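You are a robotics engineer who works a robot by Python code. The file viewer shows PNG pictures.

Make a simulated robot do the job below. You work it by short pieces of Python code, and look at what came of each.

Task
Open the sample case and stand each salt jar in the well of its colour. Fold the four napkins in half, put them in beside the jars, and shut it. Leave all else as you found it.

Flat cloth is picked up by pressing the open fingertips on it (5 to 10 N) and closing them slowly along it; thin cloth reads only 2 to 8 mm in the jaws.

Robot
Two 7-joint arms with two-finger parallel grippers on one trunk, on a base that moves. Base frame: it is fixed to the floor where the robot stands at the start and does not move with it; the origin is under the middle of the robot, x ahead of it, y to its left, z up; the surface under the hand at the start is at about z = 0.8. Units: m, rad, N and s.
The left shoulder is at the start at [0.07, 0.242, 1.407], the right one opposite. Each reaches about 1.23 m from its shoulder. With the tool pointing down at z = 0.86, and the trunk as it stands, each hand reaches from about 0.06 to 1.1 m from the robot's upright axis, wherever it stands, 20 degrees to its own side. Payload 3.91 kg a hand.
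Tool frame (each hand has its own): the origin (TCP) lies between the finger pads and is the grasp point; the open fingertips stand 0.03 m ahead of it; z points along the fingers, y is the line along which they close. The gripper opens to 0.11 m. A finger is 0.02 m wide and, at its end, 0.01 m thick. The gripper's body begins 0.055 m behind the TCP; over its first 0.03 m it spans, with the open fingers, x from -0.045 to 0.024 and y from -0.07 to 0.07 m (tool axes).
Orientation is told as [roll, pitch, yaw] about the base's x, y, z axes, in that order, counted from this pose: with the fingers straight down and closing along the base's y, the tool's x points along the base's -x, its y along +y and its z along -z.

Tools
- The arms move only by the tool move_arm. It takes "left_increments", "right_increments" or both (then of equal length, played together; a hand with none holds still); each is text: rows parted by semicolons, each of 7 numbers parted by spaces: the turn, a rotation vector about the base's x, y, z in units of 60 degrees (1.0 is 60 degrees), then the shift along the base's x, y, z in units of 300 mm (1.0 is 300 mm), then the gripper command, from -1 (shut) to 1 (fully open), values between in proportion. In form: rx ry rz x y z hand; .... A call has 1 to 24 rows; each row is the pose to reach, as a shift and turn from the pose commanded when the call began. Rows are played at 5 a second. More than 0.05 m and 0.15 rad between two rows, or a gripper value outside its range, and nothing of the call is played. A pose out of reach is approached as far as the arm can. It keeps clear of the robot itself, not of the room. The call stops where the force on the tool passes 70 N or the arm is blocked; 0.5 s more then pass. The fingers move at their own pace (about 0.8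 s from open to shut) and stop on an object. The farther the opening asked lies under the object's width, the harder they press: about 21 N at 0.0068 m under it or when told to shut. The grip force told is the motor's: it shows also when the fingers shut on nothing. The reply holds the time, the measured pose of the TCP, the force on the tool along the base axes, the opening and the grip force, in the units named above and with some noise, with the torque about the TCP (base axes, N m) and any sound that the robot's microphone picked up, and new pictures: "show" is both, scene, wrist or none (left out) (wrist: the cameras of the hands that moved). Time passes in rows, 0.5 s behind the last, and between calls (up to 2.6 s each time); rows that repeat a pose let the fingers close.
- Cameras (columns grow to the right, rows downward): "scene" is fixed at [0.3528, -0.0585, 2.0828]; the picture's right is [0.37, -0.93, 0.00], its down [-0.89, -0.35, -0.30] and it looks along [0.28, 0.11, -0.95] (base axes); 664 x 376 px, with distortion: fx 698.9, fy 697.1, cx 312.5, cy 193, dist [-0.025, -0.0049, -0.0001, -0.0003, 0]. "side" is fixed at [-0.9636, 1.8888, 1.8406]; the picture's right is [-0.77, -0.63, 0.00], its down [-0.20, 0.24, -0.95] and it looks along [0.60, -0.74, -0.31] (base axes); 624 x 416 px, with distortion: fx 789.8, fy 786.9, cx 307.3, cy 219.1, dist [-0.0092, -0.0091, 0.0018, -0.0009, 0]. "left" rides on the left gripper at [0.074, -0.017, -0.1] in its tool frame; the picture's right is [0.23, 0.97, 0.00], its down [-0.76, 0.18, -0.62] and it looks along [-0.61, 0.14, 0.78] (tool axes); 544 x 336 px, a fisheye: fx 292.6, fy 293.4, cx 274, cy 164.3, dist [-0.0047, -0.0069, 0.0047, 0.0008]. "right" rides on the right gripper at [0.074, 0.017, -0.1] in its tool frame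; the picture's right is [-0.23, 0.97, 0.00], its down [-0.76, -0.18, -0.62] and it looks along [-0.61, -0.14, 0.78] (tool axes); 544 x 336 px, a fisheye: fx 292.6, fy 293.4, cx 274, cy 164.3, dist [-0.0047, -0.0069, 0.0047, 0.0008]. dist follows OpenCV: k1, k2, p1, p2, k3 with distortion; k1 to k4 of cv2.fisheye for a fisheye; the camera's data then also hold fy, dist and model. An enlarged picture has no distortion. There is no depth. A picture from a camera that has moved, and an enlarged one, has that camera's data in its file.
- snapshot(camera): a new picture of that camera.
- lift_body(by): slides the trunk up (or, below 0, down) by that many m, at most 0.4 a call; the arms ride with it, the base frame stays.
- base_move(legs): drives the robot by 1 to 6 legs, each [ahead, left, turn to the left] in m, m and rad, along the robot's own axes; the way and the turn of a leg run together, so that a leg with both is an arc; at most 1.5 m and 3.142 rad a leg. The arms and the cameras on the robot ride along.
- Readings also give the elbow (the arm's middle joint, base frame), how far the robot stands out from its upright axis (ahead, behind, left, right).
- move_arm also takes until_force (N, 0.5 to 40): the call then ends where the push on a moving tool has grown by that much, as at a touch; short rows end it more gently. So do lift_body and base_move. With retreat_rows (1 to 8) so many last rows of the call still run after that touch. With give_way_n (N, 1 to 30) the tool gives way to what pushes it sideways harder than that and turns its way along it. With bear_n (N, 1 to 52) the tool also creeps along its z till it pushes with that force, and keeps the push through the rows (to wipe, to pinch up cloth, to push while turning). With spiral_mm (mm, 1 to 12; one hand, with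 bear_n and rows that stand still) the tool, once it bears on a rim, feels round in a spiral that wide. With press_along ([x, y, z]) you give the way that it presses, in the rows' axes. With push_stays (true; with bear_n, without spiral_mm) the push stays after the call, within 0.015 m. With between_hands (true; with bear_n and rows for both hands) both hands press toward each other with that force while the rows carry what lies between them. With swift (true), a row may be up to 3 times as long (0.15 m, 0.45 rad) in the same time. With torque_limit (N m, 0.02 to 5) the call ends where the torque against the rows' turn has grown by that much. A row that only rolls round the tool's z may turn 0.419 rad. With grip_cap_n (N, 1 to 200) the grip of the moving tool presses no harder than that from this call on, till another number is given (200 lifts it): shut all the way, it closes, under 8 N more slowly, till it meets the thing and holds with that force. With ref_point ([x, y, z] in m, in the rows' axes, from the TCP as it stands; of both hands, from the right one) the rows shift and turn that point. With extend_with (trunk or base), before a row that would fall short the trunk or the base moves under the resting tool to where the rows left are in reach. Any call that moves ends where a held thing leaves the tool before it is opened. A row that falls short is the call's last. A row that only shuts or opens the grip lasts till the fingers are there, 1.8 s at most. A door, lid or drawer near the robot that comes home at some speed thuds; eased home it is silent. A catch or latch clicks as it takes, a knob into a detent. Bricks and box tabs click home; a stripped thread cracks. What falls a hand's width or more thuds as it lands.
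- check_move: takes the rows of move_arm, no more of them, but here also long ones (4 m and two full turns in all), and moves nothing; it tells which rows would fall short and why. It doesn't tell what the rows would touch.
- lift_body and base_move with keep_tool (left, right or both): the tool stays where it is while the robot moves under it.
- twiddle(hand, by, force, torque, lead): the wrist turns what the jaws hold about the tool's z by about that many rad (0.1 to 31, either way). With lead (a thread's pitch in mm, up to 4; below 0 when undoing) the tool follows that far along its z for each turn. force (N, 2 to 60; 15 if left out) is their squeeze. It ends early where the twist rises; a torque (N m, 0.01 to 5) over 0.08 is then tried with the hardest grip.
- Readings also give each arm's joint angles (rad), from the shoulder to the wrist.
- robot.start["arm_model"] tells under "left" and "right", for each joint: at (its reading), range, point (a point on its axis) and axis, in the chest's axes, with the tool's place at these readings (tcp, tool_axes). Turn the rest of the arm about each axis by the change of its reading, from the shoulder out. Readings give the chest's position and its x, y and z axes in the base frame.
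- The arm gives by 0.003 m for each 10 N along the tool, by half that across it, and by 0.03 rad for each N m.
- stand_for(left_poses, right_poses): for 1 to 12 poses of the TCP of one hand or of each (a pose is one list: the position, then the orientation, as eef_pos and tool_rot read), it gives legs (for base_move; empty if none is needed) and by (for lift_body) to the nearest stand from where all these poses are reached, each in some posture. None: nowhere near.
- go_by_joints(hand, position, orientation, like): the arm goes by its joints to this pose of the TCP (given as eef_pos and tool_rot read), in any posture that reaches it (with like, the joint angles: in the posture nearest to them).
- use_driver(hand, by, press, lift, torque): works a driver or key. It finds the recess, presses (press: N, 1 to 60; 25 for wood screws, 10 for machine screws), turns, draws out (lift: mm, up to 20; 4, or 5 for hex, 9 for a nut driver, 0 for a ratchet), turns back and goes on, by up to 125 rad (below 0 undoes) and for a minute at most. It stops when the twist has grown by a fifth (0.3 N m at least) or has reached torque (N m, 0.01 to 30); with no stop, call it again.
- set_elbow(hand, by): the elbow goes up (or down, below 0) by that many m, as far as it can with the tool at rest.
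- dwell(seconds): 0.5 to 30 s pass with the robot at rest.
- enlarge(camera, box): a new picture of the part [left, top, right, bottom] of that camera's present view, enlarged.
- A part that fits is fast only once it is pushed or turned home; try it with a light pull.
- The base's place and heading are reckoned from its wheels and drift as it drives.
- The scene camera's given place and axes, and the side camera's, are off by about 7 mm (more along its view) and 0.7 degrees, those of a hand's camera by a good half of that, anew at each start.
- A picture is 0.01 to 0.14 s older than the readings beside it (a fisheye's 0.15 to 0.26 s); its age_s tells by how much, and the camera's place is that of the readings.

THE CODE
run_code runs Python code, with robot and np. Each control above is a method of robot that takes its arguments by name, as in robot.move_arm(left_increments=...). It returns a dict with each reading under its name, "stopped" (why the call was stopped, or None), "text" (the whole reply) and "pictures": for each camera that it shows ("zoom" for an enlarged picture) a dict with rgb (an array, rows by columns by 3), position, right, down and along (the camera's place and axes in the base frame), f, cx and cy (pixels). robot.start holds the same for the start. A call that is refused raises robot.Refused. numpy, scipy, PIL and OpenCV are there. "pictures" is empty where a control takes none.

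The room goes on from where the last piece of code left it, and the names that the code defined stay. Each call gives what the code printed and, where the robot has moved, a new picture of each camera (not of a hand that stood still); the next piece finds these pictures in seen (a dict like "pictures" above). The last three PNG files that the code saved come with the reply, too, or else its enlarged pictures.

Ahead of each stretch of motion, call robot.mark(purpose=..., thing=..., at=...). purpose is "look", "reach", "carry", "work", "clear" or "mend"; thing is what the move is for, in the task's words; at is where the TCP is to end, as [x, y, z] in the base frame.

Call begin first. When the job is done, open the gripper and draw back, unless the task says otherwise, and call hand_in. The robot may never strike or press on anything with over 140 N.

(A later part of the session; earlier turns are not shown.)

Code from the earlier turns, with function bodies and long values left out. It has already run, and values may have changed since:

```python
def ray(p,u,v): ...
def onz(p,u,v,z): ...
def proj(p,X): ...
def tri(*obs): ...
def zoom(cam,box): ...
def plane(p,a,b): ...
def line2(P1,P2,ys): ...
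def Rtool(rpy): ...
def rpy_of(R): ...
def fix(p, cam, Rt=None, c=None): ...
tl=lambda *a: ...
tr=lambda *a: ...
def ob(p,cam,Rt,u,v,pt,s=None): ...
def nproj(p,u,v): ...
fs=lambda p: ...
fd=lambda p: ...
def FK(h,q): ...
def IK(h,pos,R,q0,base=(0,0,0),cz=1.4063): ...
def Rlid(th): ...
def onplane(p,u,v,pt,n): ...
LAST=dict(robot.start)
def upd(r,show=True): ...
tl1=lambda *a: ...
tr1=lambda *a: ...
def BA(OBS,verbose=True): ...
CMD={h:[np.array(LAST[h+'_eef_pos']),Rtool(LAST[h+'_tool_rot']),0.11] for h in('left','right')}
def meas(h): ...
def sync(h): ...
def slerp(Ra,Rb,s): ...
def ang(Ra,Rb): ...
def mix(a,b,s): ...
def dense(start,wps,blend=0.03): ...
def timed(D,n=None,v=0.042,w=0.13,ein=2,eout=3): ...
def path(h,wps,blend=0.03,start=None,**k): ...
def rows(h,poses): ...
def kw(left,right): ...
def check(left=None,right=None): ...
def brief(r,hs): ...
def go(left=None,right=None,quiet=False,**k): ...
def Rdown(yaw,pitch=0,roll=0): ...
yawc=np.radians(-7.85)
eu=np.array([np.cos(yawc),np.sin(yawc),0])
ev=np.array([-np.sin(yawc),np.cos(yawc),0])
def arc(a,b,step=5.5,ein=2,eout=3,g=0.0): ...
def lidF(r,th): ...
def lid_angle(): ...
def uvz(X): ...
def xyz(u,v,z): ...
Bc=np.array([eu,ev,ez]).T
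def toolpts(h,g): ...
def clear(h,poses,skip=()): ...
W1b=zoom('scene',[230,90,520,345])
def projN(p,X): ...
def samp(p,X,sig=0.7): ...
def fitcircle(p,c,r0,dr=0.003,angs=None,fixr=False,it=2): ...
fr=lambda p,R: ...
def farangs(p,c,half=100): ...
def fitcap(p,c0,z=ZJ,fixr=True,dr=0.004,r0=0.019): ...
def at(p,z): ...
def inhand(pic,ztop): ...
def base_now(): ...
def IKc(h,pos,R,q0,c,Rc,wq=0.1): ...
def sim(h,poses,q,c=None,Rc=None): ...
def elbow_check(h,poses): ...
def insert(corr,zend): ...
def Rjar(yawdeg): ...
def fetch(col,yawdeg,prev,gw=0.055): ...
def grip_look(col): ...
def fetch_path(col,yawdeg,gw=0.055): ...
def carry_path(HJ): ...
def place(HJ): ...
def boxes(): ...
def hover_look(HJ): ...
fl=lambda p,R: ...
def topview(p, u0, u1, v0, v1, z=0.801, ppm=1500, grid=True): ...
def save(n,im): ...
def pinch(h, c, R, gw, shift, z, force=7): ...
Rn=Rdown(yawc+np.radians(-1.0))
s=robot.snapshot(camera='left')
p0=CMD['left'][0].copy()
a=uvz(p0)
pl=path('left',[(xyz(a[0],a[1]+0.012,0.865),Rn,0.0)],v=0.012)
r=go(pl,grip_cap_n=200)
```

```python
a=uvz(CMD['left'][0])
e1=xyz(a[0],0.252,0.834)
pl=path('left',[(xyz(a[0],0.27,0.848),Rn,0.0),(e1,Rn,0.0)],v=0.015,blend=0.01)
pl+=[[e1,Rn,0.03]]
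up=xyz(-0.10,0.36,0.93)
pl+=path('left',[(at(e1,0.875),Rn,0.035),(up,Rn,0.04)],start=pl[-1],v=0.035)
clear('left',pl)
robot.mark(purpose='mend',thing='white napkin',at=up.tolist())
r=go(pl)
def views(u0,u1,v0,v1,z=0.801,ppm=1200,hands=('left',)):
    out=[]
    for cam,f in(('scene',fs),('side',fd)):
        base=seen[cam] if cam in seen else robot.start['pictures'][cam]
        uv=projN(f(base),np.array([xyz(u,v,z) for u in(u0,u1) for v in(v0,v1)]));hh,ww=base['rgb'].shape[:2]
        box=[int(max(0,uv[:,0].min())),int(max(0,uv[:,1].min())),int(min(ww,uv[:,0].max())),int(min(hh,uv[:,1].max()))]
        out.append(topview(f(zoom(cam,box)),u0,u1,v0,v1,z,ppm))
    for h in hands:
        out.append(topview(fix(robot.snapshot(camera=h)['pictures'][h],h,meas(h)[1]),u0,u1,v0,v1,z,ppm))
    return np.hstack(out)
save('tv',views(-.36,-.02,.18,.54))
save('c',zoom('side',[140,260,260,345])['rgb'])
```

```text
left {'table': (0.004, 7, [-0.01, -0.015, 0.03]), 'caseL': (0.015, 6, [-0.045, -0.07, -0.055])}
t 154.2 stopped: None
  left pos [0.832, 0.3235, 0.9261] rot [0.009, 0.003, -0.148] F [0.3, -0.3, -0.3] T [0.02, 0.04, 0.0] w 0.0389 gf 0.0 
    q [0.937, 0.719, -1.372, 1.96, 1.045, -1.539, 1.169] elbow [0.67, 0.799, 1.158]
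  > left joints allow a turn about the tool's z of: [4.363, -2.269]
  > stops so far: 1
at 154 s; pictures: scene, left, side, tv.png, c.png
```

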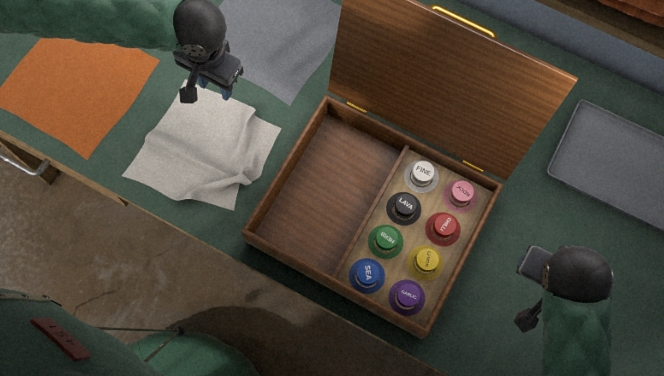

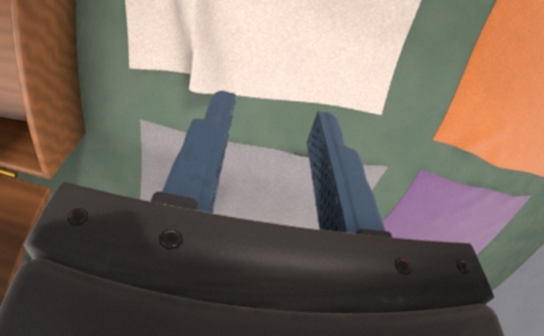

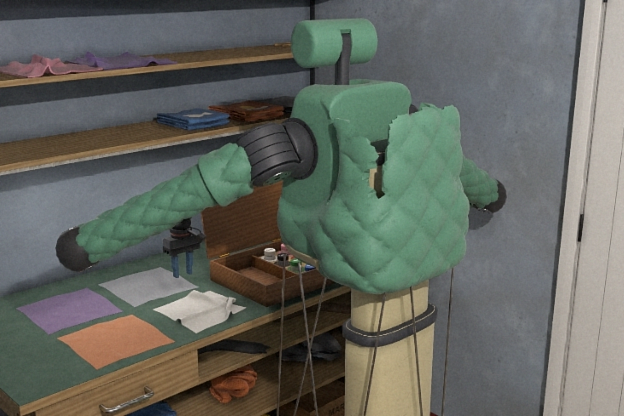

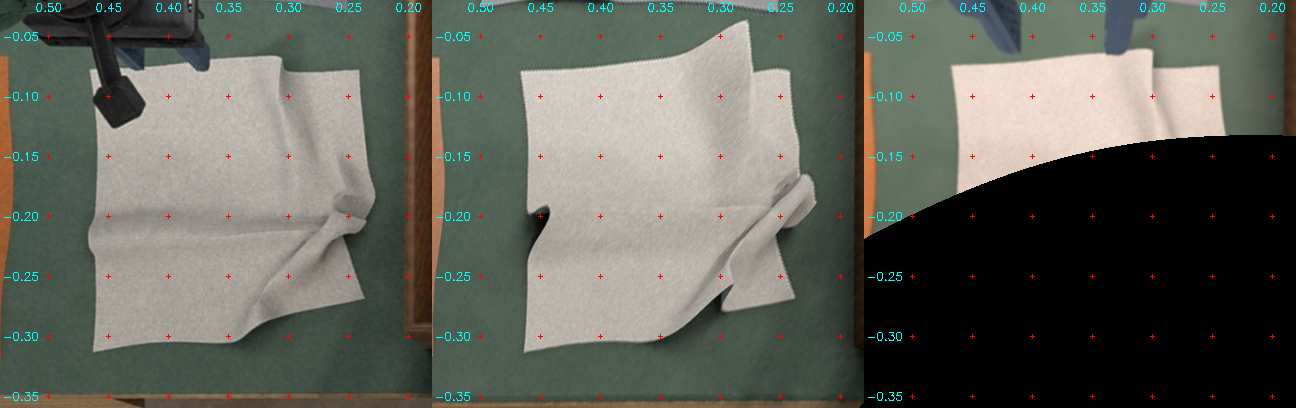

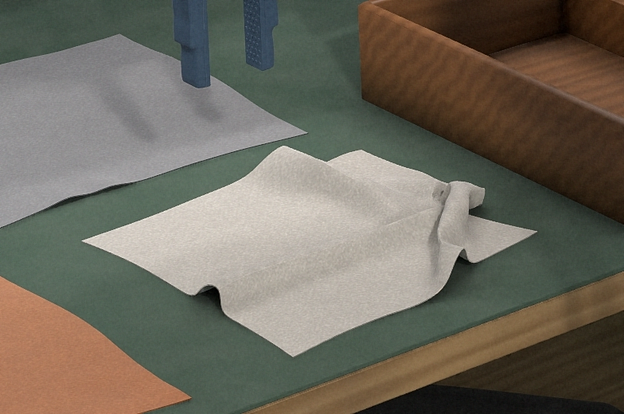

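```python
Sw=zoom('scene',[110,70,290,225]);Sx=zoom('side',[145,275,255,345]);Lx=robot.snapshot(camera='left')['pictures']['left']
save('tv',np.hstack([topview(q,-.33,-.05,.22,.49,ppm=2000) for q in(fs(Sw),fd(Sx))]))
RU=Rdown(yawc)
def armgap(ql,qr):
    c,Rc=base_now();S=[]
    for h,q in(('left',ql),('right',qr)):
        p,R,pts=FK(h,q);p=Rc@p+c;R=Rc@R;el=Rc@pts[3]+c;w=Rc@pts[5]+c
        L=[(w+(el-w)*s,0.052+0.03*s) for s in np.linspace(0,1,12)]+[(p+R@t[:3],t[3]) for t in toolpts(h,.04)]
        S.append(L)
    A=np.array([x[0] for x in S[0]]);B=np.array([x[0] for x in S[1]]);ra=np.array([x[1] for x in S[0]]);rb=np.array([x[1] for x in S[1]])
    return float((np.linalg.norm(A[:,None]-B[None],axis=2)-ra[:,None]-rb[None]).min())
def both_check(pl,pr,skip=()):
    n=max(len(pl),len(pr));pl=pl+[pl[-1]]*(n-len(pl));pr=pr+[pr[-1]]*(n-len(pr))
    clear('left',pl,skip);clear('right',pr,skip);a=elbow_check('left',pl);b=elbow_check('right',pr)
    ol=sim('left',pl,LAST['left_joint angles']);orr=sim('right',pr,LAST['right_joint angles'])
    g=[round(armgap(x[0],y[0]),3) for x,y in zip(ol,orr)];print('arm gap',min(g),'end',g[-1]);return a,b,min(g)
gw=0.04
cL=xyz(-0.088,0.341,0.836);cR=xyz(-0.281,0.338,0.836)
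pr=path('right',[(xyz(-.27,0.15,0.96),RU,gw),(at(cR,0.92),RU,gw),(cR,RU,gw)],blend=0.05,v=.045)
pl=path('left',[(at(cL,0.90),RU,gw),(cL,RU,gw)],n=len(pr))
both_check(pl,pr);check(pl,pr)
```

```text
left {'table': (0.006, 18, [-0.01, -0.02, 0.03])}
right {'table': (0.006, 18, [-0.01, -0.02, 0.03]), 'caseL': (0.043, 12, [-0.01, -0.031, 0.03]), 'caseF': (0.046, 12, [0.01, -0.031, 0.03])}
left {'err': 0.0, 'elb_vmin': 0.771, 'elb_zmin': 1.119, 'j4min': 1.78, 'j6min': -1.53, 'forearm_lid': 0.138}
right {'err': 0.0, 'elb_vmin': -0.467, 'elb_zmin': 0.922, 'j4min': 1.96, 'j6min': -2.01, 'forearm_lid': 0.205}
arm gap 0.042 end 0.043
19 19 every row is in reach
at 154 s; pictures: scene, side, tv.png
```

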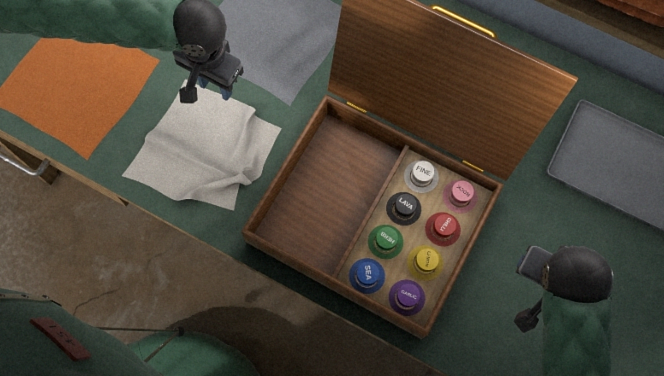

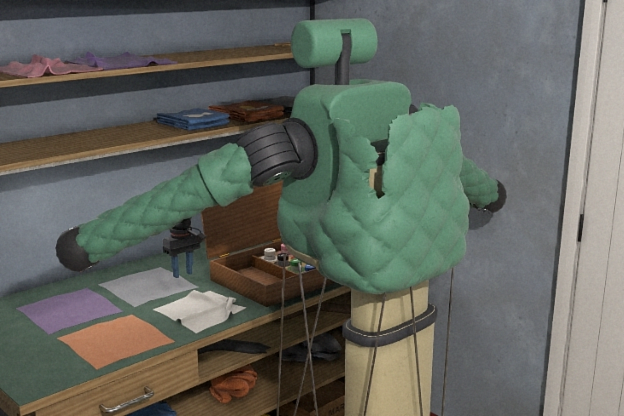

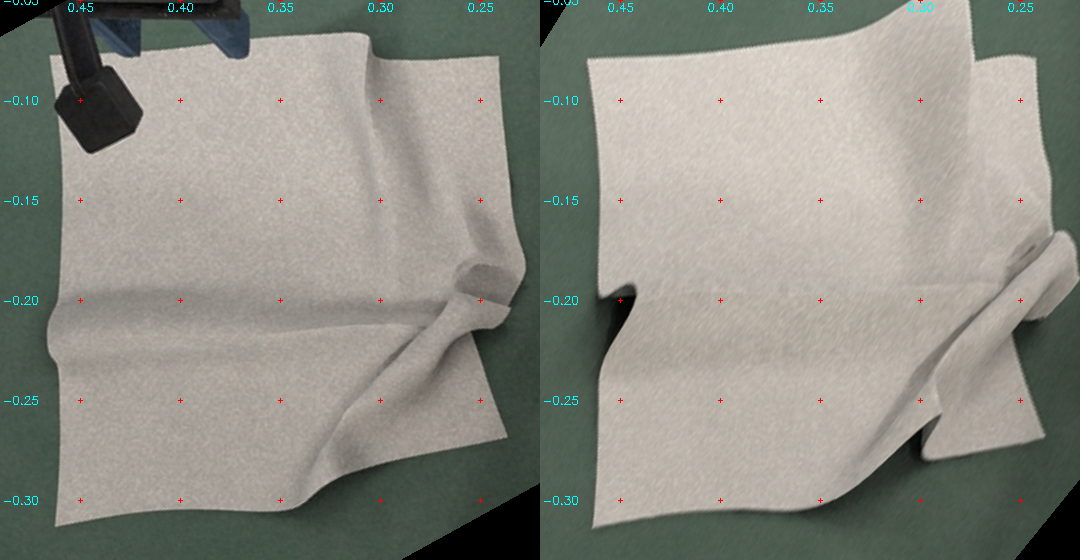

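```python
def elbow_check(h,poses,verbose=False,q0=None):
    o=sim(h,poses,LAST[h+'_joint angles'] if q0 is None else q0);E=np.array([uvz(x[2]) for x in o]);Q=np.array([x[0] for x in o])
    B=boxes();B={k:B[k] for k in('lid','table','shelf')};B['case']=(xyz(-.157,0,.837),Bc,np.array([.155,.185,.037]));cl={k:9 for k in B}
    s=np.linspace(0,1,15)
    for x in o:
        X=x[3]+(x[2]-x[3])*s[:,None]
        for k,(c_,Rb,hs) in B.items():
            qq=np.abs((X-c_)@Rb)-hs;cl[k]=min(cl[k],(np.linalg.norm(np.maximum(qq,0),axis=1)-(0.055+0.035*s)).min())
    out=dict(err=round(max(x[1] for x in o),4),elb_vmin=E[:,1].min().round(3),elb_zmin=E[:,2].min().round(3),j4=Q[:,3].min().round(2),j4max=Q[:,3].max().round(2),j6min=Q[:,5].min().round(2),j7=np.abs(Q[:,6]).max().round(2),forearm_lid=round(cl['lid'],3),case=round(cl['case'],3),table=round(cl['table'],3),shelf=round(cl['shelf'],3))
    print(h,{k:float(v) for k,v in out.items()})
    if verbose: print(np.hstack([np.array([uvz(p[0]) for p in poses]),E,Q]).round(2))
    return out
elbow_check('right',pr,True)
```

```text
right {'err': 0.0, 'elb_vmin': -0.467, 'elb_zmin': 0.922, 'j4': 1.96, 'j4max': 2.32, 'j6min': -2.01, 'j7': 1.29, 'forearm_lid': 0.205, 'case': 0.036, 'table': 0.056, 'shelf': 0.246}
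[[-0.15 -0.29  0.97 -0.67 -0.47  1.11 -0.16  1.    0.01  2.07  0.89 -1.47
   0.44]
 [-0.16 -0.25  0.97 -0.66 -0.46  1.1  -0.14  0.98 -0.04  2.12  0.86 -1.52
   0.49]
 [-0.17 -0.21  0.97 -0.65 -0.45  1.08 -0.09  0.94 -0.1   2.17  0.83 -1.58
   0.55]
 [-0.19 -0.17  0.97 -0.64 -0.43  1.06 -0.05  0.9  -0.17  2.21  0.79 -1.65
   0.61]
 [-0.2  -0.13  0.97 -0.62 -0.41  1.04 -0.01  0.85 -0.24  2.25  0.75 -1.72
   0.66]
 [-0.21 -0.08  0.97 -0.61 -0.39  1.02  0.03  0.79 -0.31  2.28  0.72 -1.79
   0.72]
 [-0.22 -0.04  0.96 -0.59 -0.36  1.    0.07  0.73 -0.38  2.3   0.68 -1.86
   0.77]
 [-0.23  0.    0.96 -0.58 -0.33  0.98  0.11  0.67 -0.45  2.31  0.65 -1.93
   0.82]
 [-0.24  0.04  0.96 -0.56 -0.3   0.96  0.14  0.6  -0.52  2.32  0.61 -1.99
   0.87]
 [-0.25  0.09  0.96 -0.53 -0.29  0.96  0.21  0.58 -0.64  2.31  0.63 -2.01
   0.97]
 [-0.26  0.13  0.96 -0.5  -0.27  0.96  0.29  0.56 -0.78  2.3   0.66 -2.01
   1.09]
 [-0.27  0.17  0.95 -0.47 -0.25  0.96  0.35  0.52 -0.88  2.27  0.67 -2.01
   1.18]
 [-0.27  0.21  0.95 -0.45 -0.22  0.95  0.39  0.45 -0.96  2.23  0.64 -2.01
   1.23]
 [-0.28  0.26  0.94 -0.44 -0.18  0.94  0.41  0.38 -1.01  2.18  0.61 -2.01
   1.27]
 [-0.28  0.3   0.93 -0.43 -0.14  0.94  0.42  0.31 -1.05  2.12  0.58 -2.01
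   1.29]
 [-0.28  0.33  0.9  -0.43 -0.12  0.93  0.42  0.26 -1.1   2.05  0.54 -1.97
   1.29]
 [-0.28  0.34  0.87 -0.44 -0.12  0.92  0.4   0.27 -1.12  2.    0.51 -1.9
   1.28]
 [-0.28  0.34  0.84 -0.44 -0.12  0.92  0.39  0.27 -1.13  1.97  0.49 -1.86
   1.26]
 [-0.28  0.34  0.84 -0.45 -0.12  0.92  0.39  0.28 -1.14  1.96  0.49 -1.85
   1.26]]
at 154 s; pictures: none, as the robot has not moved
```

```python
gw=0.038
pr=path('right',[(xyz(-.27,0.15,0.965),RU,gw),(at(cR,0.945),RU,gw),(at(cR,0.87),RU,gw)],blend=0.05,v=.045)
pl=path('left',[(at(cL,0.91),RU,gw),(at(cL,0.87),RU,gw)],n=len(pr))
robot.mark(purpose='reach',thing='white napkin',at=cL.tolist())
r=go(pl,pr,grip_cap_n=200)
print(uvz(LAST['right_elbow']))
save('c',zoom('side',[130,220,290,345])['rgb'])
```

```text
t 159.2 stopped: None
  left pos [0.8402, 0.3008, 0.8706] rot [-0.005, -0.002, -0.141] F [0.3, -0.1, -0.2] T [0.0, 0.04, -0.01] w 0.0389 gf 0.1 
    q [0.895, 0.658, -1.396, 1.868, 0.984, -1.477, 1.164] elbow [0.67, 0.771, 1.13]
  right pos [0.6491, 0.3249, 0.87] rot [-0.002, 0.0, -0.134] F [-0.1, 0.0, 0.2] T [0.0, -0.02, -0.01] w 0.037 gf 0.0 
    q [0.747, 0.367, -1.48, 2.032, 0.775, -1.696, 1.593] elbow [0.559, -0.168, 1.029]
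  > left joints allow a turn about the tool's z of: [4.363, -2.269]
  > right joints allow a turn about the tool's z of: [1.92, -5.236]
  > stops so far: 1
[-0.303  -0.1625  1.029 ]
at 159 s; pictures: scene, right, left, side, c.png
```

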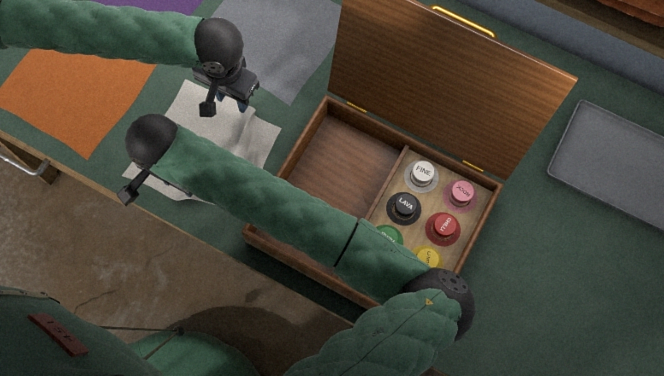

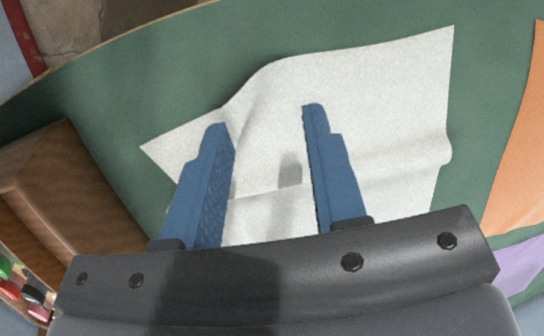

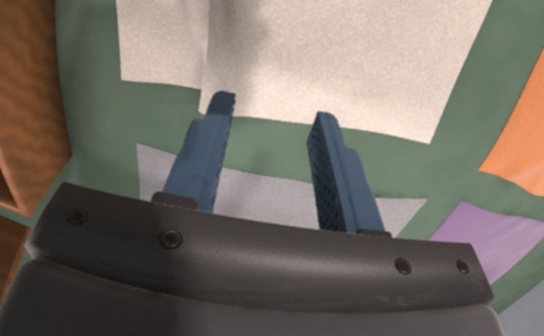

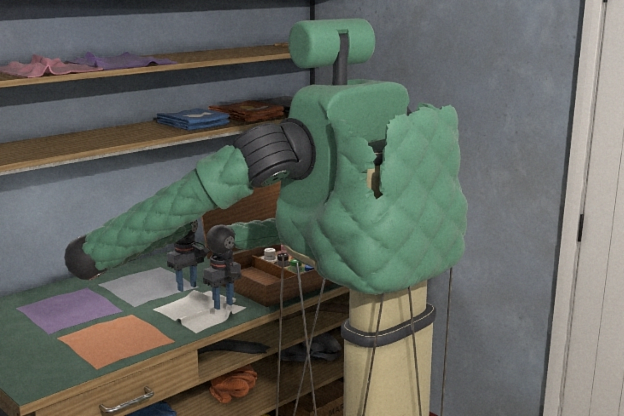

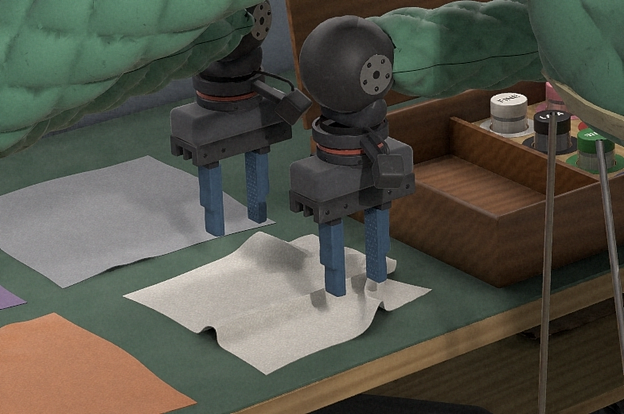

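```python
def imbalance(h):
    p,R=meas(h);F=R.T@np.array(LAST.get(h+'_mean force',LAST[h+'_force']));T=R.T@np.array(LAST[h+'_ft_torque'])
    lever=LAST[h+'_grip_width']/2+0.004
    # torque about the tool's x from the tips' pushes: y*Fz - z*Fy
    d=(T[0]+0.03*F[1])/lever   # = Fz(+y finger) - Fz(-y finger), tool axes (pushes are negative)
    return float(d/F[2]),float(-F[2])   # >0: the +y finger bears more
def hold(h,n,w=None): return [[CMD[h][0],CMD[h][1],CMD[h][2] if w is None else w]]*n
cL=xyz(-0.088,0.342,0.834);cR=xyz(-0.281,0.340,0.834)
pl=path('left',[(cL,RU,gw)],n=4);pr=path('right',[(cR,RU,gw)],n=4)
r=go(pl,pr,quiet=True)
r=go([[cL,RU,gw]]*6,[[cR,RU,gw]]*6,bear_n=9)
print([imbalance(h) for h in('left','right')])
save('a',np.hstack([zoom(h,[150,10,390,200])['rgb'] for h in('left','right')]))
```

```text
t 162.1 stopped: None
  left pos [0.8404, 0.3021, 0.8307] rot [0.0, -0.003, -0.14] F [-2.0, 3.7, 10.8] T [0.15, -0.02, 0.0] w 0.038 gf 1.4 
    q [0.867, 0.642, -1.421, 1.808, 0.951, -1.428, 1.147] elbow [0.665, 0.765, 1.116]
  right pos [0.6496, 0.3271, 0.8312] rot [-0.002, 0.0, -0.134] F [-1.4, -3.9, 9.7] T [-0.01, 0.04, 0.0] w 0.037 gf 0.2 
    q [0.726, 0.363, -1.511, 1.969, 0.742, -1.635, 1.571] elbow [0.551, -0.165, 1.02]
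  > left joints allow a turn about the tool's z of: [4.363, -2.443]
  > right joints allow a turn about the tool's z of: [2.269, -5.236]
  > stops so far: 1
[(0.711729381645991, 7.404178172612837), (0.2189547058748598, 7.3865718332417964)]
at 162 s; pictures: scene, right, left, side, a.png
```

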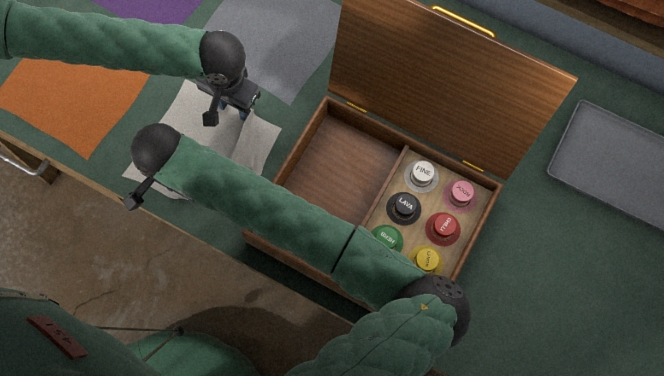

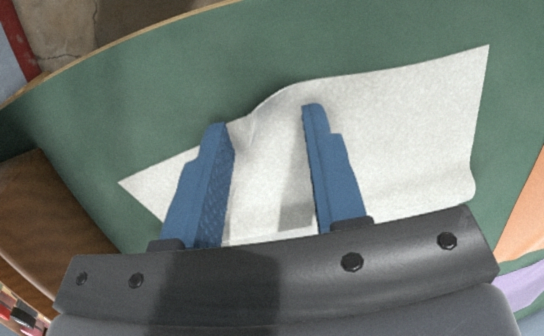

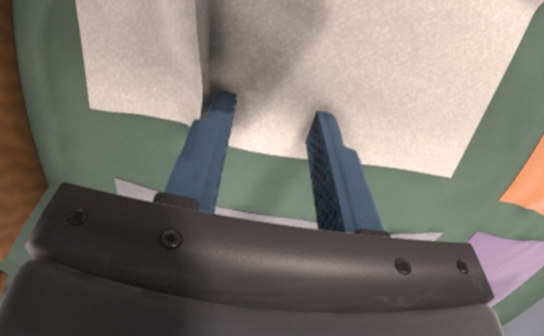

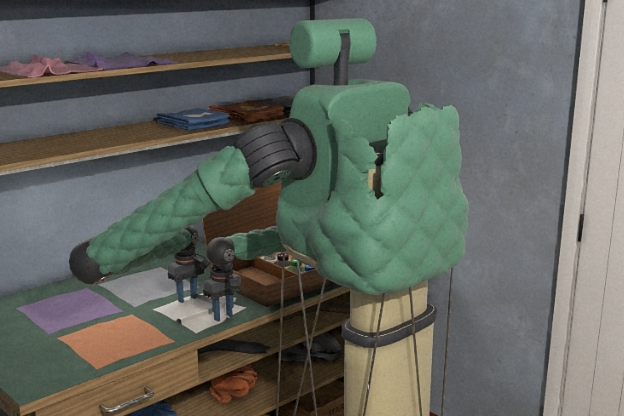

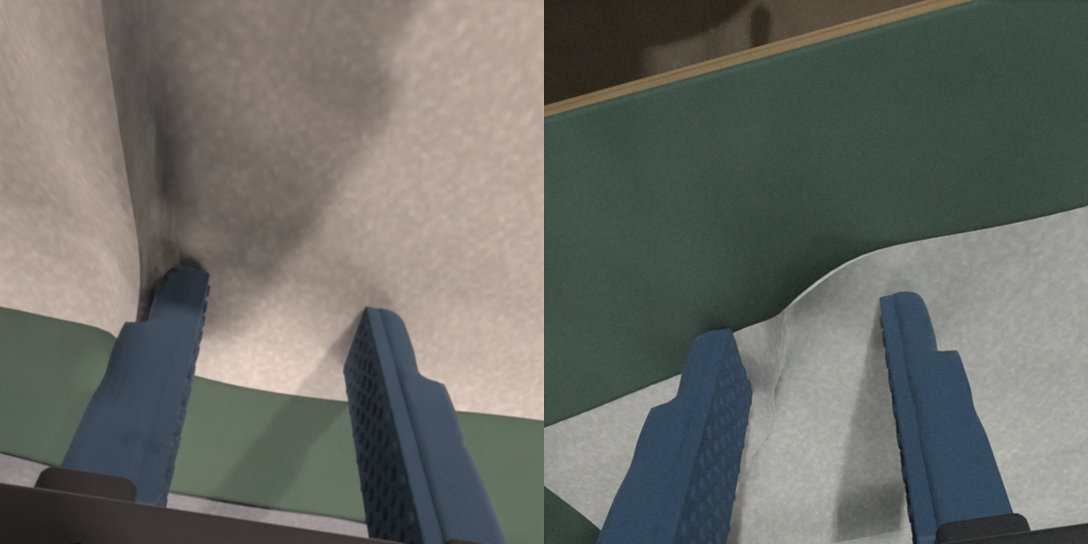

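```python
Rx=robot.snapshot(camera='right')['pictures']['right'];Sx=zoom('side',[145,275,255,345])
save('tv',np.hstack([topview(q,-.35,-.15,.19,.49,ppm=2000) for q in(fr(Rx,meas('right')[1]),fd(Sx))]))
```

```text
at 162 s; pictures: tv.png
```

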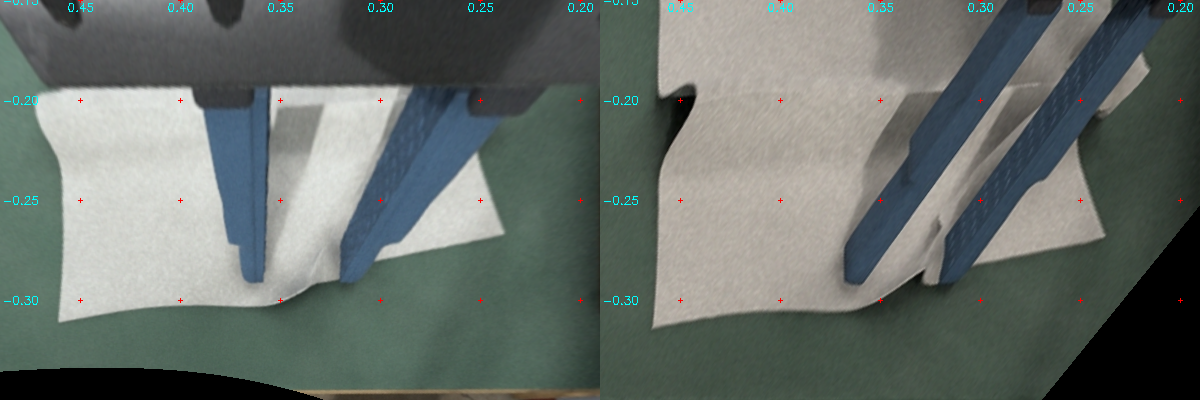

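```python
a0=xyz(-0.257,0.264,0.834);a1=xyz(-0.298,0.241,0.834)
pr=path('right',[(at(cR,0.868),RU,gw),(at(a0,0.868),RU,0.016),(a0,RU,0.016)],blend=0.02,v=0.03)
clear('right',pr)
robot.mark(purpose='mend',thing='white napkin',at=a1.tolist())
r=go(right=pr,quiet=True);assert not r['stopped']
Rs=Rdown(yawc+np.radians(-10))
pr=[[a0,RU,0.016]]*4+path('right',[(a1,Rs,0.016)],start=[a0,RU,0.016],v=0.008)
r=go(right=pr,bear_n=5);assert not r['stopped']
pr=path('right',[(at(a1,0.87),Rs,0.016),(at(cR,0.87),RU,gw)],blend=0.02,v=0.03)
r=go(right=pr)
Rx=robot.snapshot(camera='right')['pictures']['right'];Sx=zoom('side',[145,275,255,345]);Lx=robot.snapshot(camera='left')['pictures']['left']
save('tv',np.hstack([topview(q,-.35,-.05,.19,.49,ppm=1500) for q in(fr(Rx,meas('right')[1]),fd(Sx),fl(Lx,meas('left')[1]))]))
save('c',Sx['rgb'])
```

```text
right {'table': (0.004, 6, [-0.01, -0.008, 0.03]), 'caseL': (0.017, 6, [-0.01, -0.07, -0.055]), 'caseF': (0.027, 6, [0.024, -0.07, -0.055])}
t 167.0 stopped: None
  right pos [0.6204, 0.2315, 0.8312] rot [0.0, -0.004, -0.305] F [4.0, 0.7, 6.0] T [0.07, -0.13, -0.01] w 0.0158 gf 0.1 
    q [0.654, 0.552, -1.461, 2.107, 0.7, -1.618, 1.676] elbow [0.489, -0.253, 1.029]
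  > right joints allow a turn about the tool's z of: [2.269, -5.411]
  > stops so far: 1
t 168.9 stopped: None
  right pos [0.6476, 0.3261, 0.8683] rot [-0.003, 0.005, -0.147] F [0.0, -0.1, 0.3] T [0.02, 0.0, 0.0] w 0.037 gf 0.1 
    q [0.731, 0.363, -1.468, 2.025, 0.768, -1.703, 1.593] elbow [0.554, -0.165, 1.024]
  > right joints allow a turn about the tool's z of: [1.92, -5.236]
  > stops so far: 1
at 169 s; pictures: scene, right, side, tv.png, c.png
```

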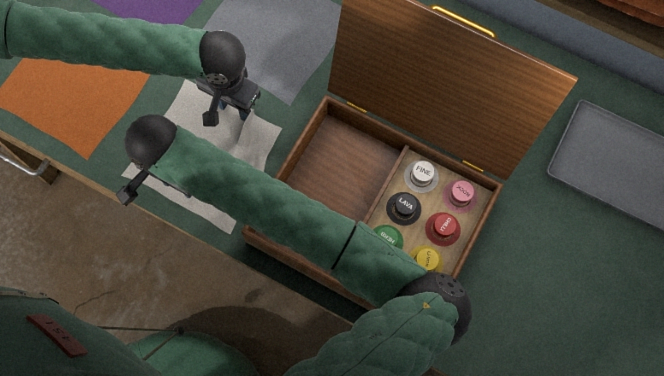

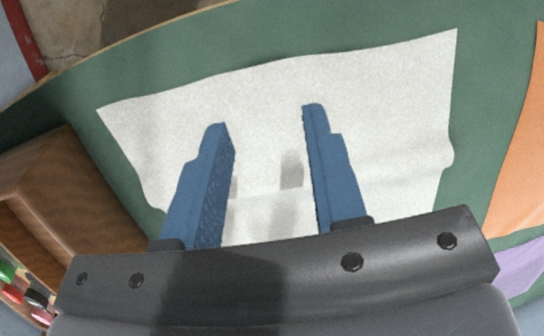

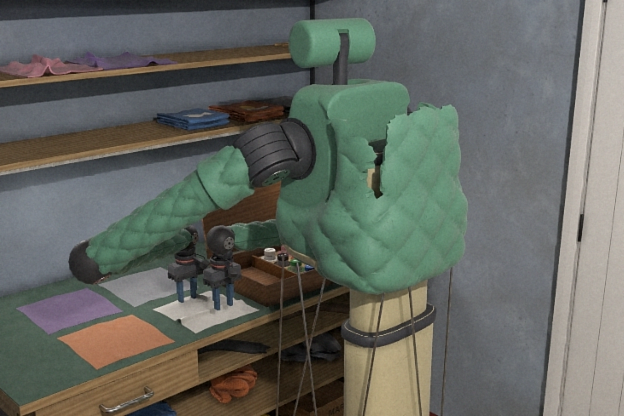

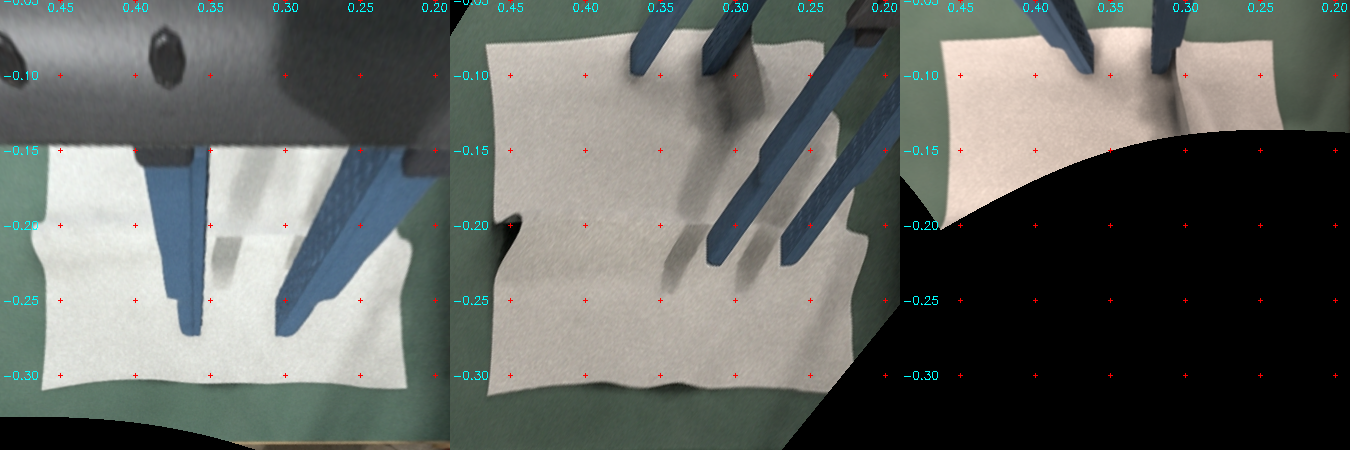

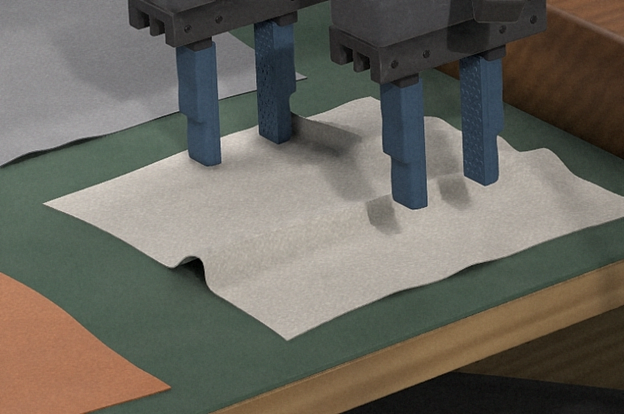

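```python
def imbalance(h):
    p,R=meas(h);F=R.T@np.array(LAST[h+'_force']);T=R.T@np.array(LAST[h+'_ft_torque'])
    lever=LAST[h+'_grip_width']/2+0.004
    d=(T[0]+0.03*F[1])/lever
    return round(float(d/F[2]),2),round(float(-F[2]),1)
cR=xyz(-0.287,0.341,0.834)
robot.mark(purpose='reach',thing='white napkin',at=cR.tolist())
r=go(right=path('right',[(cR,RU,gw)],n=4),quiet=True)
r=go(hold('left',6),hold('right',6),bear_n=9)
ib=[imbalance(h) for h in('left','right')];print(ib)
def close_both(gw,force=9):
    ws=list(np.linspace(gw,0.014,int(round((gw-0.014)/0.004))+1))[1:]+[0.0,0.0]
    return go(*[[[CMD[h][0],CMD[h][1],w] for w in ws] for h in('left','right')],bear_n=force)
if max(abs(x[0]) for x in ib)<0.6:
    robot.mark(purpose='work',thing='white napkin',at=LAST['left_eef_pos'])
    r=close_both(gw)
save('a',np.hstack([zoom(h,[150,10,390,200])['rgb'] for h in('left','right')]))
save('c',zoom('side',[145,275,255,345])['rgb'])
```

```text
t 171.4 stopped: None
  left pos [0.8404, 0.3019, 0.8307] rot [0.0, -0.003, -0.14] F [-1.6, 3.4, 9.3] T [0.09, -0.01, -0.01] w 0.0376 gf 0.6 
    q [0.867, 0.641, -1.421, 1.808, 0.951, -1.428, 1.147] elbow [0.665, 0.765, 1.117]
  right pos [0.6424, 0.3283, 0.8311] rot [-0.002, 0.002, -0.147] F [1.3, -1.2, 8.6] T [0.07, -0.04, 0.0] w 0.037 gf 0.1 
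    q [0.707, 0.363, -1.501, 1.979, 0.728, -1.648, 1.583] elbow [0.543, -0.164, 1.014]
  > left joints allow a turn about the tool's z of: [4.363, -2.443]
  > right joints allow a turn about the tool's z of: [2.269, -5.236]
  > stops so far: 1
[(-0.02, 9.3), (0.55, 8.6)]
t 179.3 stopped: None
  left pos [0.8407, 0.3013, 0.8307] rot [-0.003, -0.007, -0.138] F [-0.2, 1.0, 10.8] T [0.04, 0.04, 0.0] w 0.0023 gf 11.4 
    q [0.864, 0.641, -1.415, 1.808, 0.946, -1.428, 1.147] elbow [0.664, 0.764, 1.115]
  right pos [0.6424, 0.3282, 0.8311] rot [0.004, 0.007, -0.138] F [1.3, 2.0, 7.1] T [0.07, -0.03, -0.01] w 0.002 gf 21.0 
    q [0.705, 0.365, -1.497, 1.979, 0.73, -1.644, 1.571] elbow [0.543, -0.165, 1.014]
  > left joints allow a turn about the tool's z of: [4.363, -2.443]
  > right joints allow a turn about the tool's z of: [2.269, -5.236]
  > stops so far: 1
at 179 s; pictures: scene, right, left, side, a.png, c.png
```

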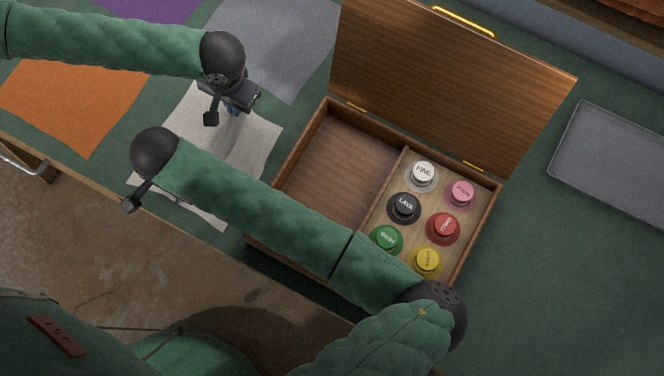

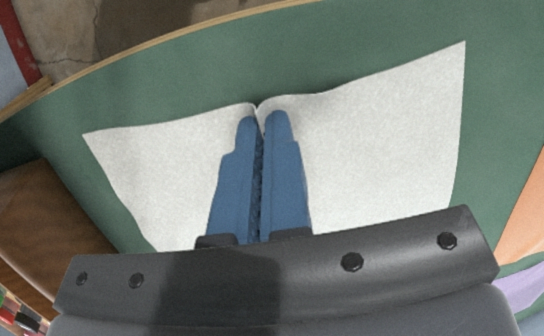

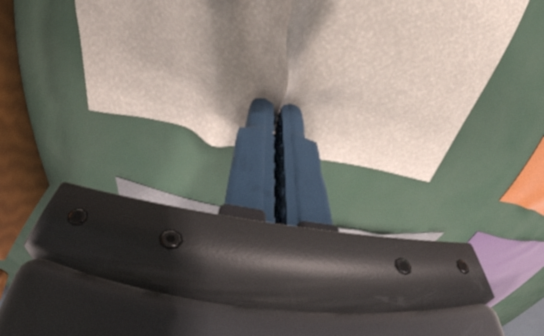

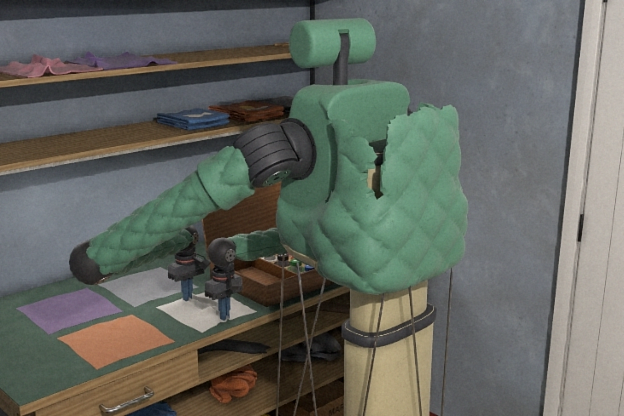

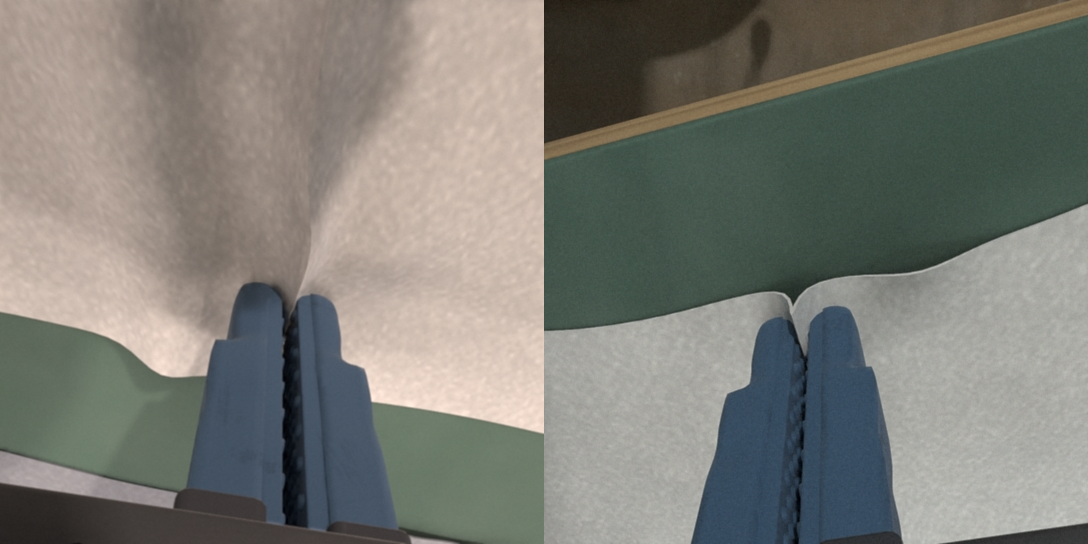

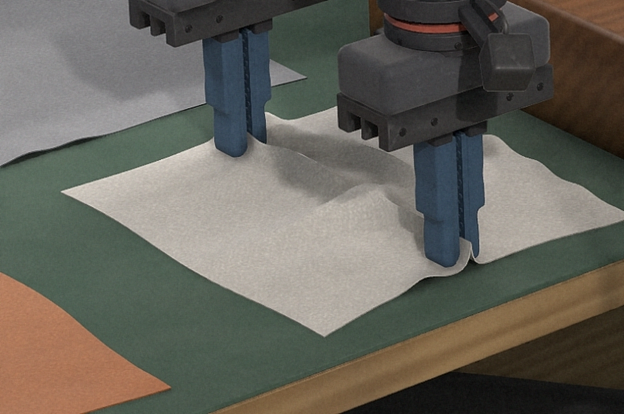

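```python
def pair(mid_u,mid_v,z,sep,phi=0.0,g=0.0,pl_=0.0,pr_=0.0,roll=0.0):
    # phi: turn of the pair from 'left hand at the back', about z
    d=np.cos(phi)*eu+np.sin(phi)*ev;m=xyz(mid_u,mid_v,z)
    return [m+d*sep/2,Rdown(yawc+phi,pitch=pl_,roll=roll),g],[m-d*sep/2,Rdown(yawc+phi,pitch=pr_,roll=roll),g]
def pairpath(keys,v=0.03,w=0.12,ein=2,eout=3,blend=0.03):
    # keys: rows of (u,v,z,sep,phi,pitchL,pitchR); corners rounded, timed together
    K=[np.array(k,float) for k in keys];out=[K[0]];prev=K[0]
    for i in range(1,len(K)):
        if i<len(K)-1:
            la=np.linalg.norm((K[i]-K[i-1])[:3]);lb=np.linalg.norm((K[i+1]-K[i])[:3])
            a=K[i]+(K[i-1]-K[i])*min(.45,blend/max(la,1e-6));b=K[i]+(K[i+1]-K[i])*min(.45,blend/max(lb,1e-6))
            out+=[prev+(a-prev)*s for s in np.linspace(0,1,16)[1:]]+[(1-s)**2*a+2*s*(1-s)*K[i]+s*s*b for s in np.linspace(0,1,11)[1:]];prev=b
        else: out+=[prev+(K[i]-prev)*s for s in np.linspace(0,1,16)[1:]]
    out=np.array(out);mk=lambda k:pair(k[0],k[1],k[2],k[3],k[4],0.0,k[5],k[6]);Ps=[mk(k) for k in out]
    c=np.concatenate([[0],np.cumsum([max(np.linalg.norm(b[0][0]-a[0][0])/v,np.linalg.norm(b[1][0]-a[1][0])/v,ang(a[0][1],b[0][1])/w,ang(a[1][1],b[1][1])/w,1e-9) for a,b in zip(Ps,Ps[1:])])])
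    def prof(n):
        k=np.arange(n)+.5;return np.minimum(1,np.minimum((k+.25)/(ein+.25),(n-k+.1)/(eout+.1)))
    n=1
    while prof(n).sum()<c[-1]: n+=1
    s=np.cumsum(prof(n));s=s/s[-1]*c[-1]
    R_=[mk([np.interp(x,c,out[:,j]) for j in range(7)]) for x in s]
    return [x[0] for x in R_],[x[1] for x in R_]
def key_now(phi=0.0,pl_=0.0,pr_=0.0):
    a=uvz(CMD['left'][0]);b=uvz(CMD['right'][0]);m=(a+b)/2
    return [m[0],m[1],m[2],np.linalg.norm((a-b)[:2]),phi,pl_,pr_]
k0=key_now();print(k0)
K1=[-0.175,0.335,1.02,0.208,0,np.radians(-5),np.radians(-8)]
pl,pr=pairpath([k0,[k0[0],k0[1],0.90,0.207,0,0,0],K1],v=0.025)
both_check(pl,pr);check(pl,pr)
```

```text
[np.float64(-0.18804486870392906), np.float64(0.34067231637057876), np.float64(0.8309), np.float64(0.2001162162344671), 0.0, 0.0, 0.0]
left {'table': (0.009, 0, [-0.01, -0.0, 0.03])}
right {'table': (0.009, 0, [-0.01, -0.0, 0.03])}
left {'err': 0.0, 'elb_vmin': 0.773, 'elb_zmin': 1.117, 'j4': 1.79, 'j4max': 1.98, 'j6min': -1.62, 'j7': 1.21, 'forearm_lid': 0.137, 'case': 0.165, 'table': 0.174, 'shelf': 0.12}
right {'err': 0.0, 'elb_vmin': -0.159, 'elb_zmin': 1.018, 'j4': 1.97, 'j4max': 2.21, 'j6min': -1.9, 'j7': 1.68, 'forearm_lid': 0.2, 'case': 0.054, 'table': 0.128, 'shelf': 0.3}
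arm gap 0.051 end 0.062
10 10 every row is in reach
at 179 s; pictures: scene, side
```

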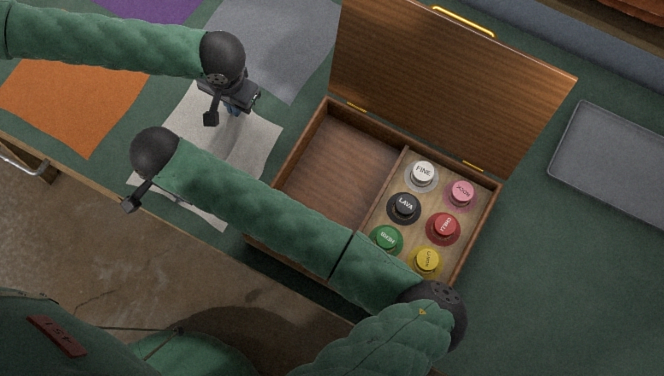

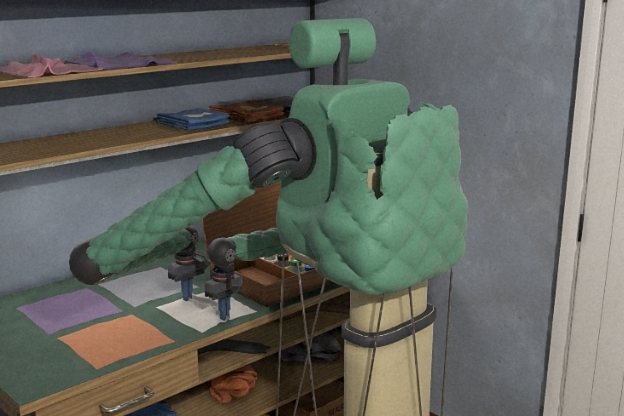

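```python
K1=[-0.175,0.335,1.02,0.208,0,np.radians(-4),np.radians(-4)]
pl,pr=pairpath([k0,[k0[0],k0[1],0.90,0.207,0,0,0],K1],v=0.025)
robot.mark(purpose='work',thing='white napkin',at=pl[-1][0].tolist())
r=go(pl,pr)
save('c',zoom('side',[130,190,290,330])['rgb'])
```

```text
t 182.3 stopped: None
  left pos [0.8565, 0.2936, 1.0158] rot [0.002, -0.066, -0.138] F [0.1, 0.0, -0.4] T [-0.01, 0.02, -0.01] w 0.0023 gf 12.0 
    q [1.023, 0.674, -1.306, 2.004, 1.077, -1.639, 1.225] elbow [0.7, 0.776, 1.183]
  right pos [0.6504, 0.3213, 1.0165] rot [-0.003, -0.07, -0.14] F [0.0, -0.2, 0.0] T [0.03, -0.01, 0.0] w 0.002 gf 20.8 
    q [1.019, 0.353, -1.518, 2.213, 0.99, -1.778, 1.806] elbow [0.649, -0.171, 1.136]
  > left joints allow a turn about the tool's z of: [4.363, -2.094]
  > right joints allow a turn about the tool's z of: [1.396, -5.061]
  > stops so far: 1
at 183 s; pictures: scene, right, left, side, c.png
```

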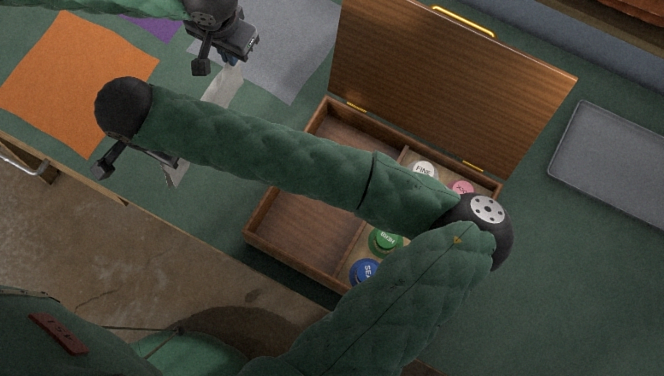

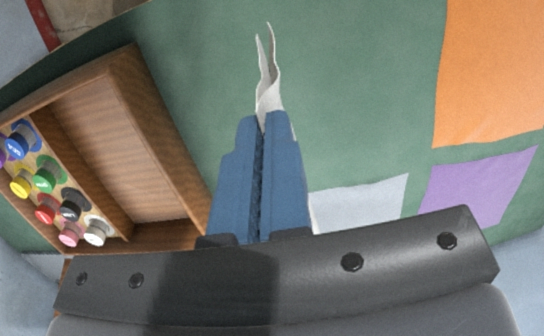

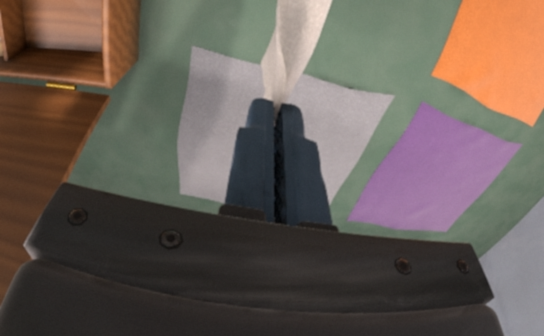

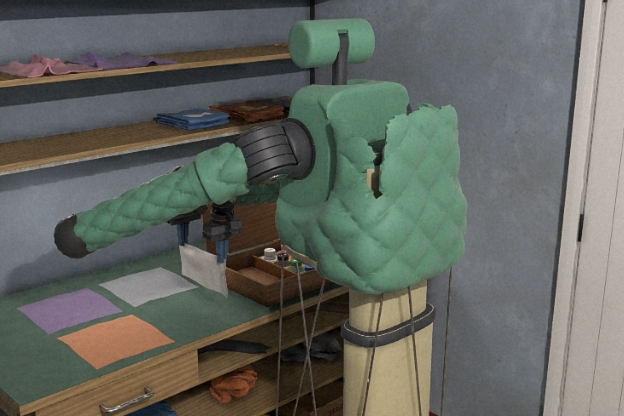

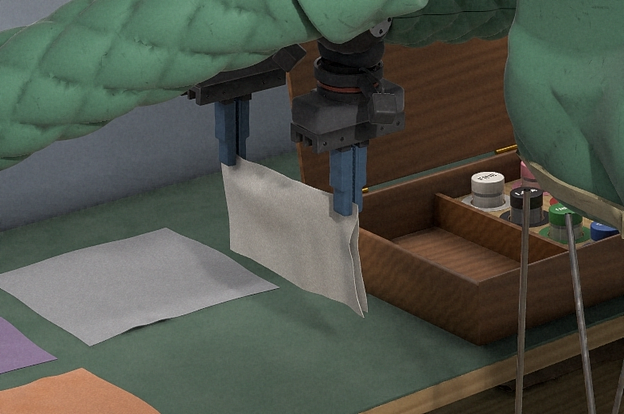

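```python
Sx=zoom('side',[130,190,290,330]);Rx=robot.snapshot(camera='right')['pictures']['right'];q=fr(Rx,meas('right')[1])
for a,b in(((268,22),(363,316)),((256,34),(367,311))):
    X,e=tri((q,*a),(fd(Sx),*b));print(uvz(X),e)
print('back corner',uvz(onplane(fd(Sx),231,249,xyz(0,.335,0),ev)))
print([uvz(meas(h)[0]) for h in('left','right')],[uvz(CMD[h][0]) for h in('left','right')])
# bay from the scene camera
for n,uv,z in(('divider left top back',(374,82),0.848),('divider left top front',(268,276),0.848),('inner rim BL',(262,17),.874),('inner rim FL',(147,206),.874),('inner rim FR',(401,348),.874)):
    print(n,uvz(onz(fs(W1b),*uv,z)))
save('tv',topview(fs(W1b),-.33,.02,-.02,.21,z=0.874,ppm=2000))
```

```text
[-0.3038  0.3395  0.8788] [0.0013, 0.0013]
[-0.2962  0.3282  0.8786] [0.0011, 0.0011]
back corner [-0.0594  0.335   0.8794]
[array([-0.0713,  0.3354,  1.0158]), array([-0.2792,  0.3347,  1.0165])] [array([-0.0713,  0.3354,  1.0158]), array([-0.279,  0.335,  1.02 ])]
divider left top back [-0.0136  0.01    0.848 ]
divider left top front [-0.2991  0.009   0.848 ]
inner rim BL [-0.0136  0.1734  0.874 ]
inner rim FL [-0.2993  0.1753  0.874 ]
inner rim FR [-0.3033 -0.1671  0.874 ]
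at 183 s; pictures: tv.png
```

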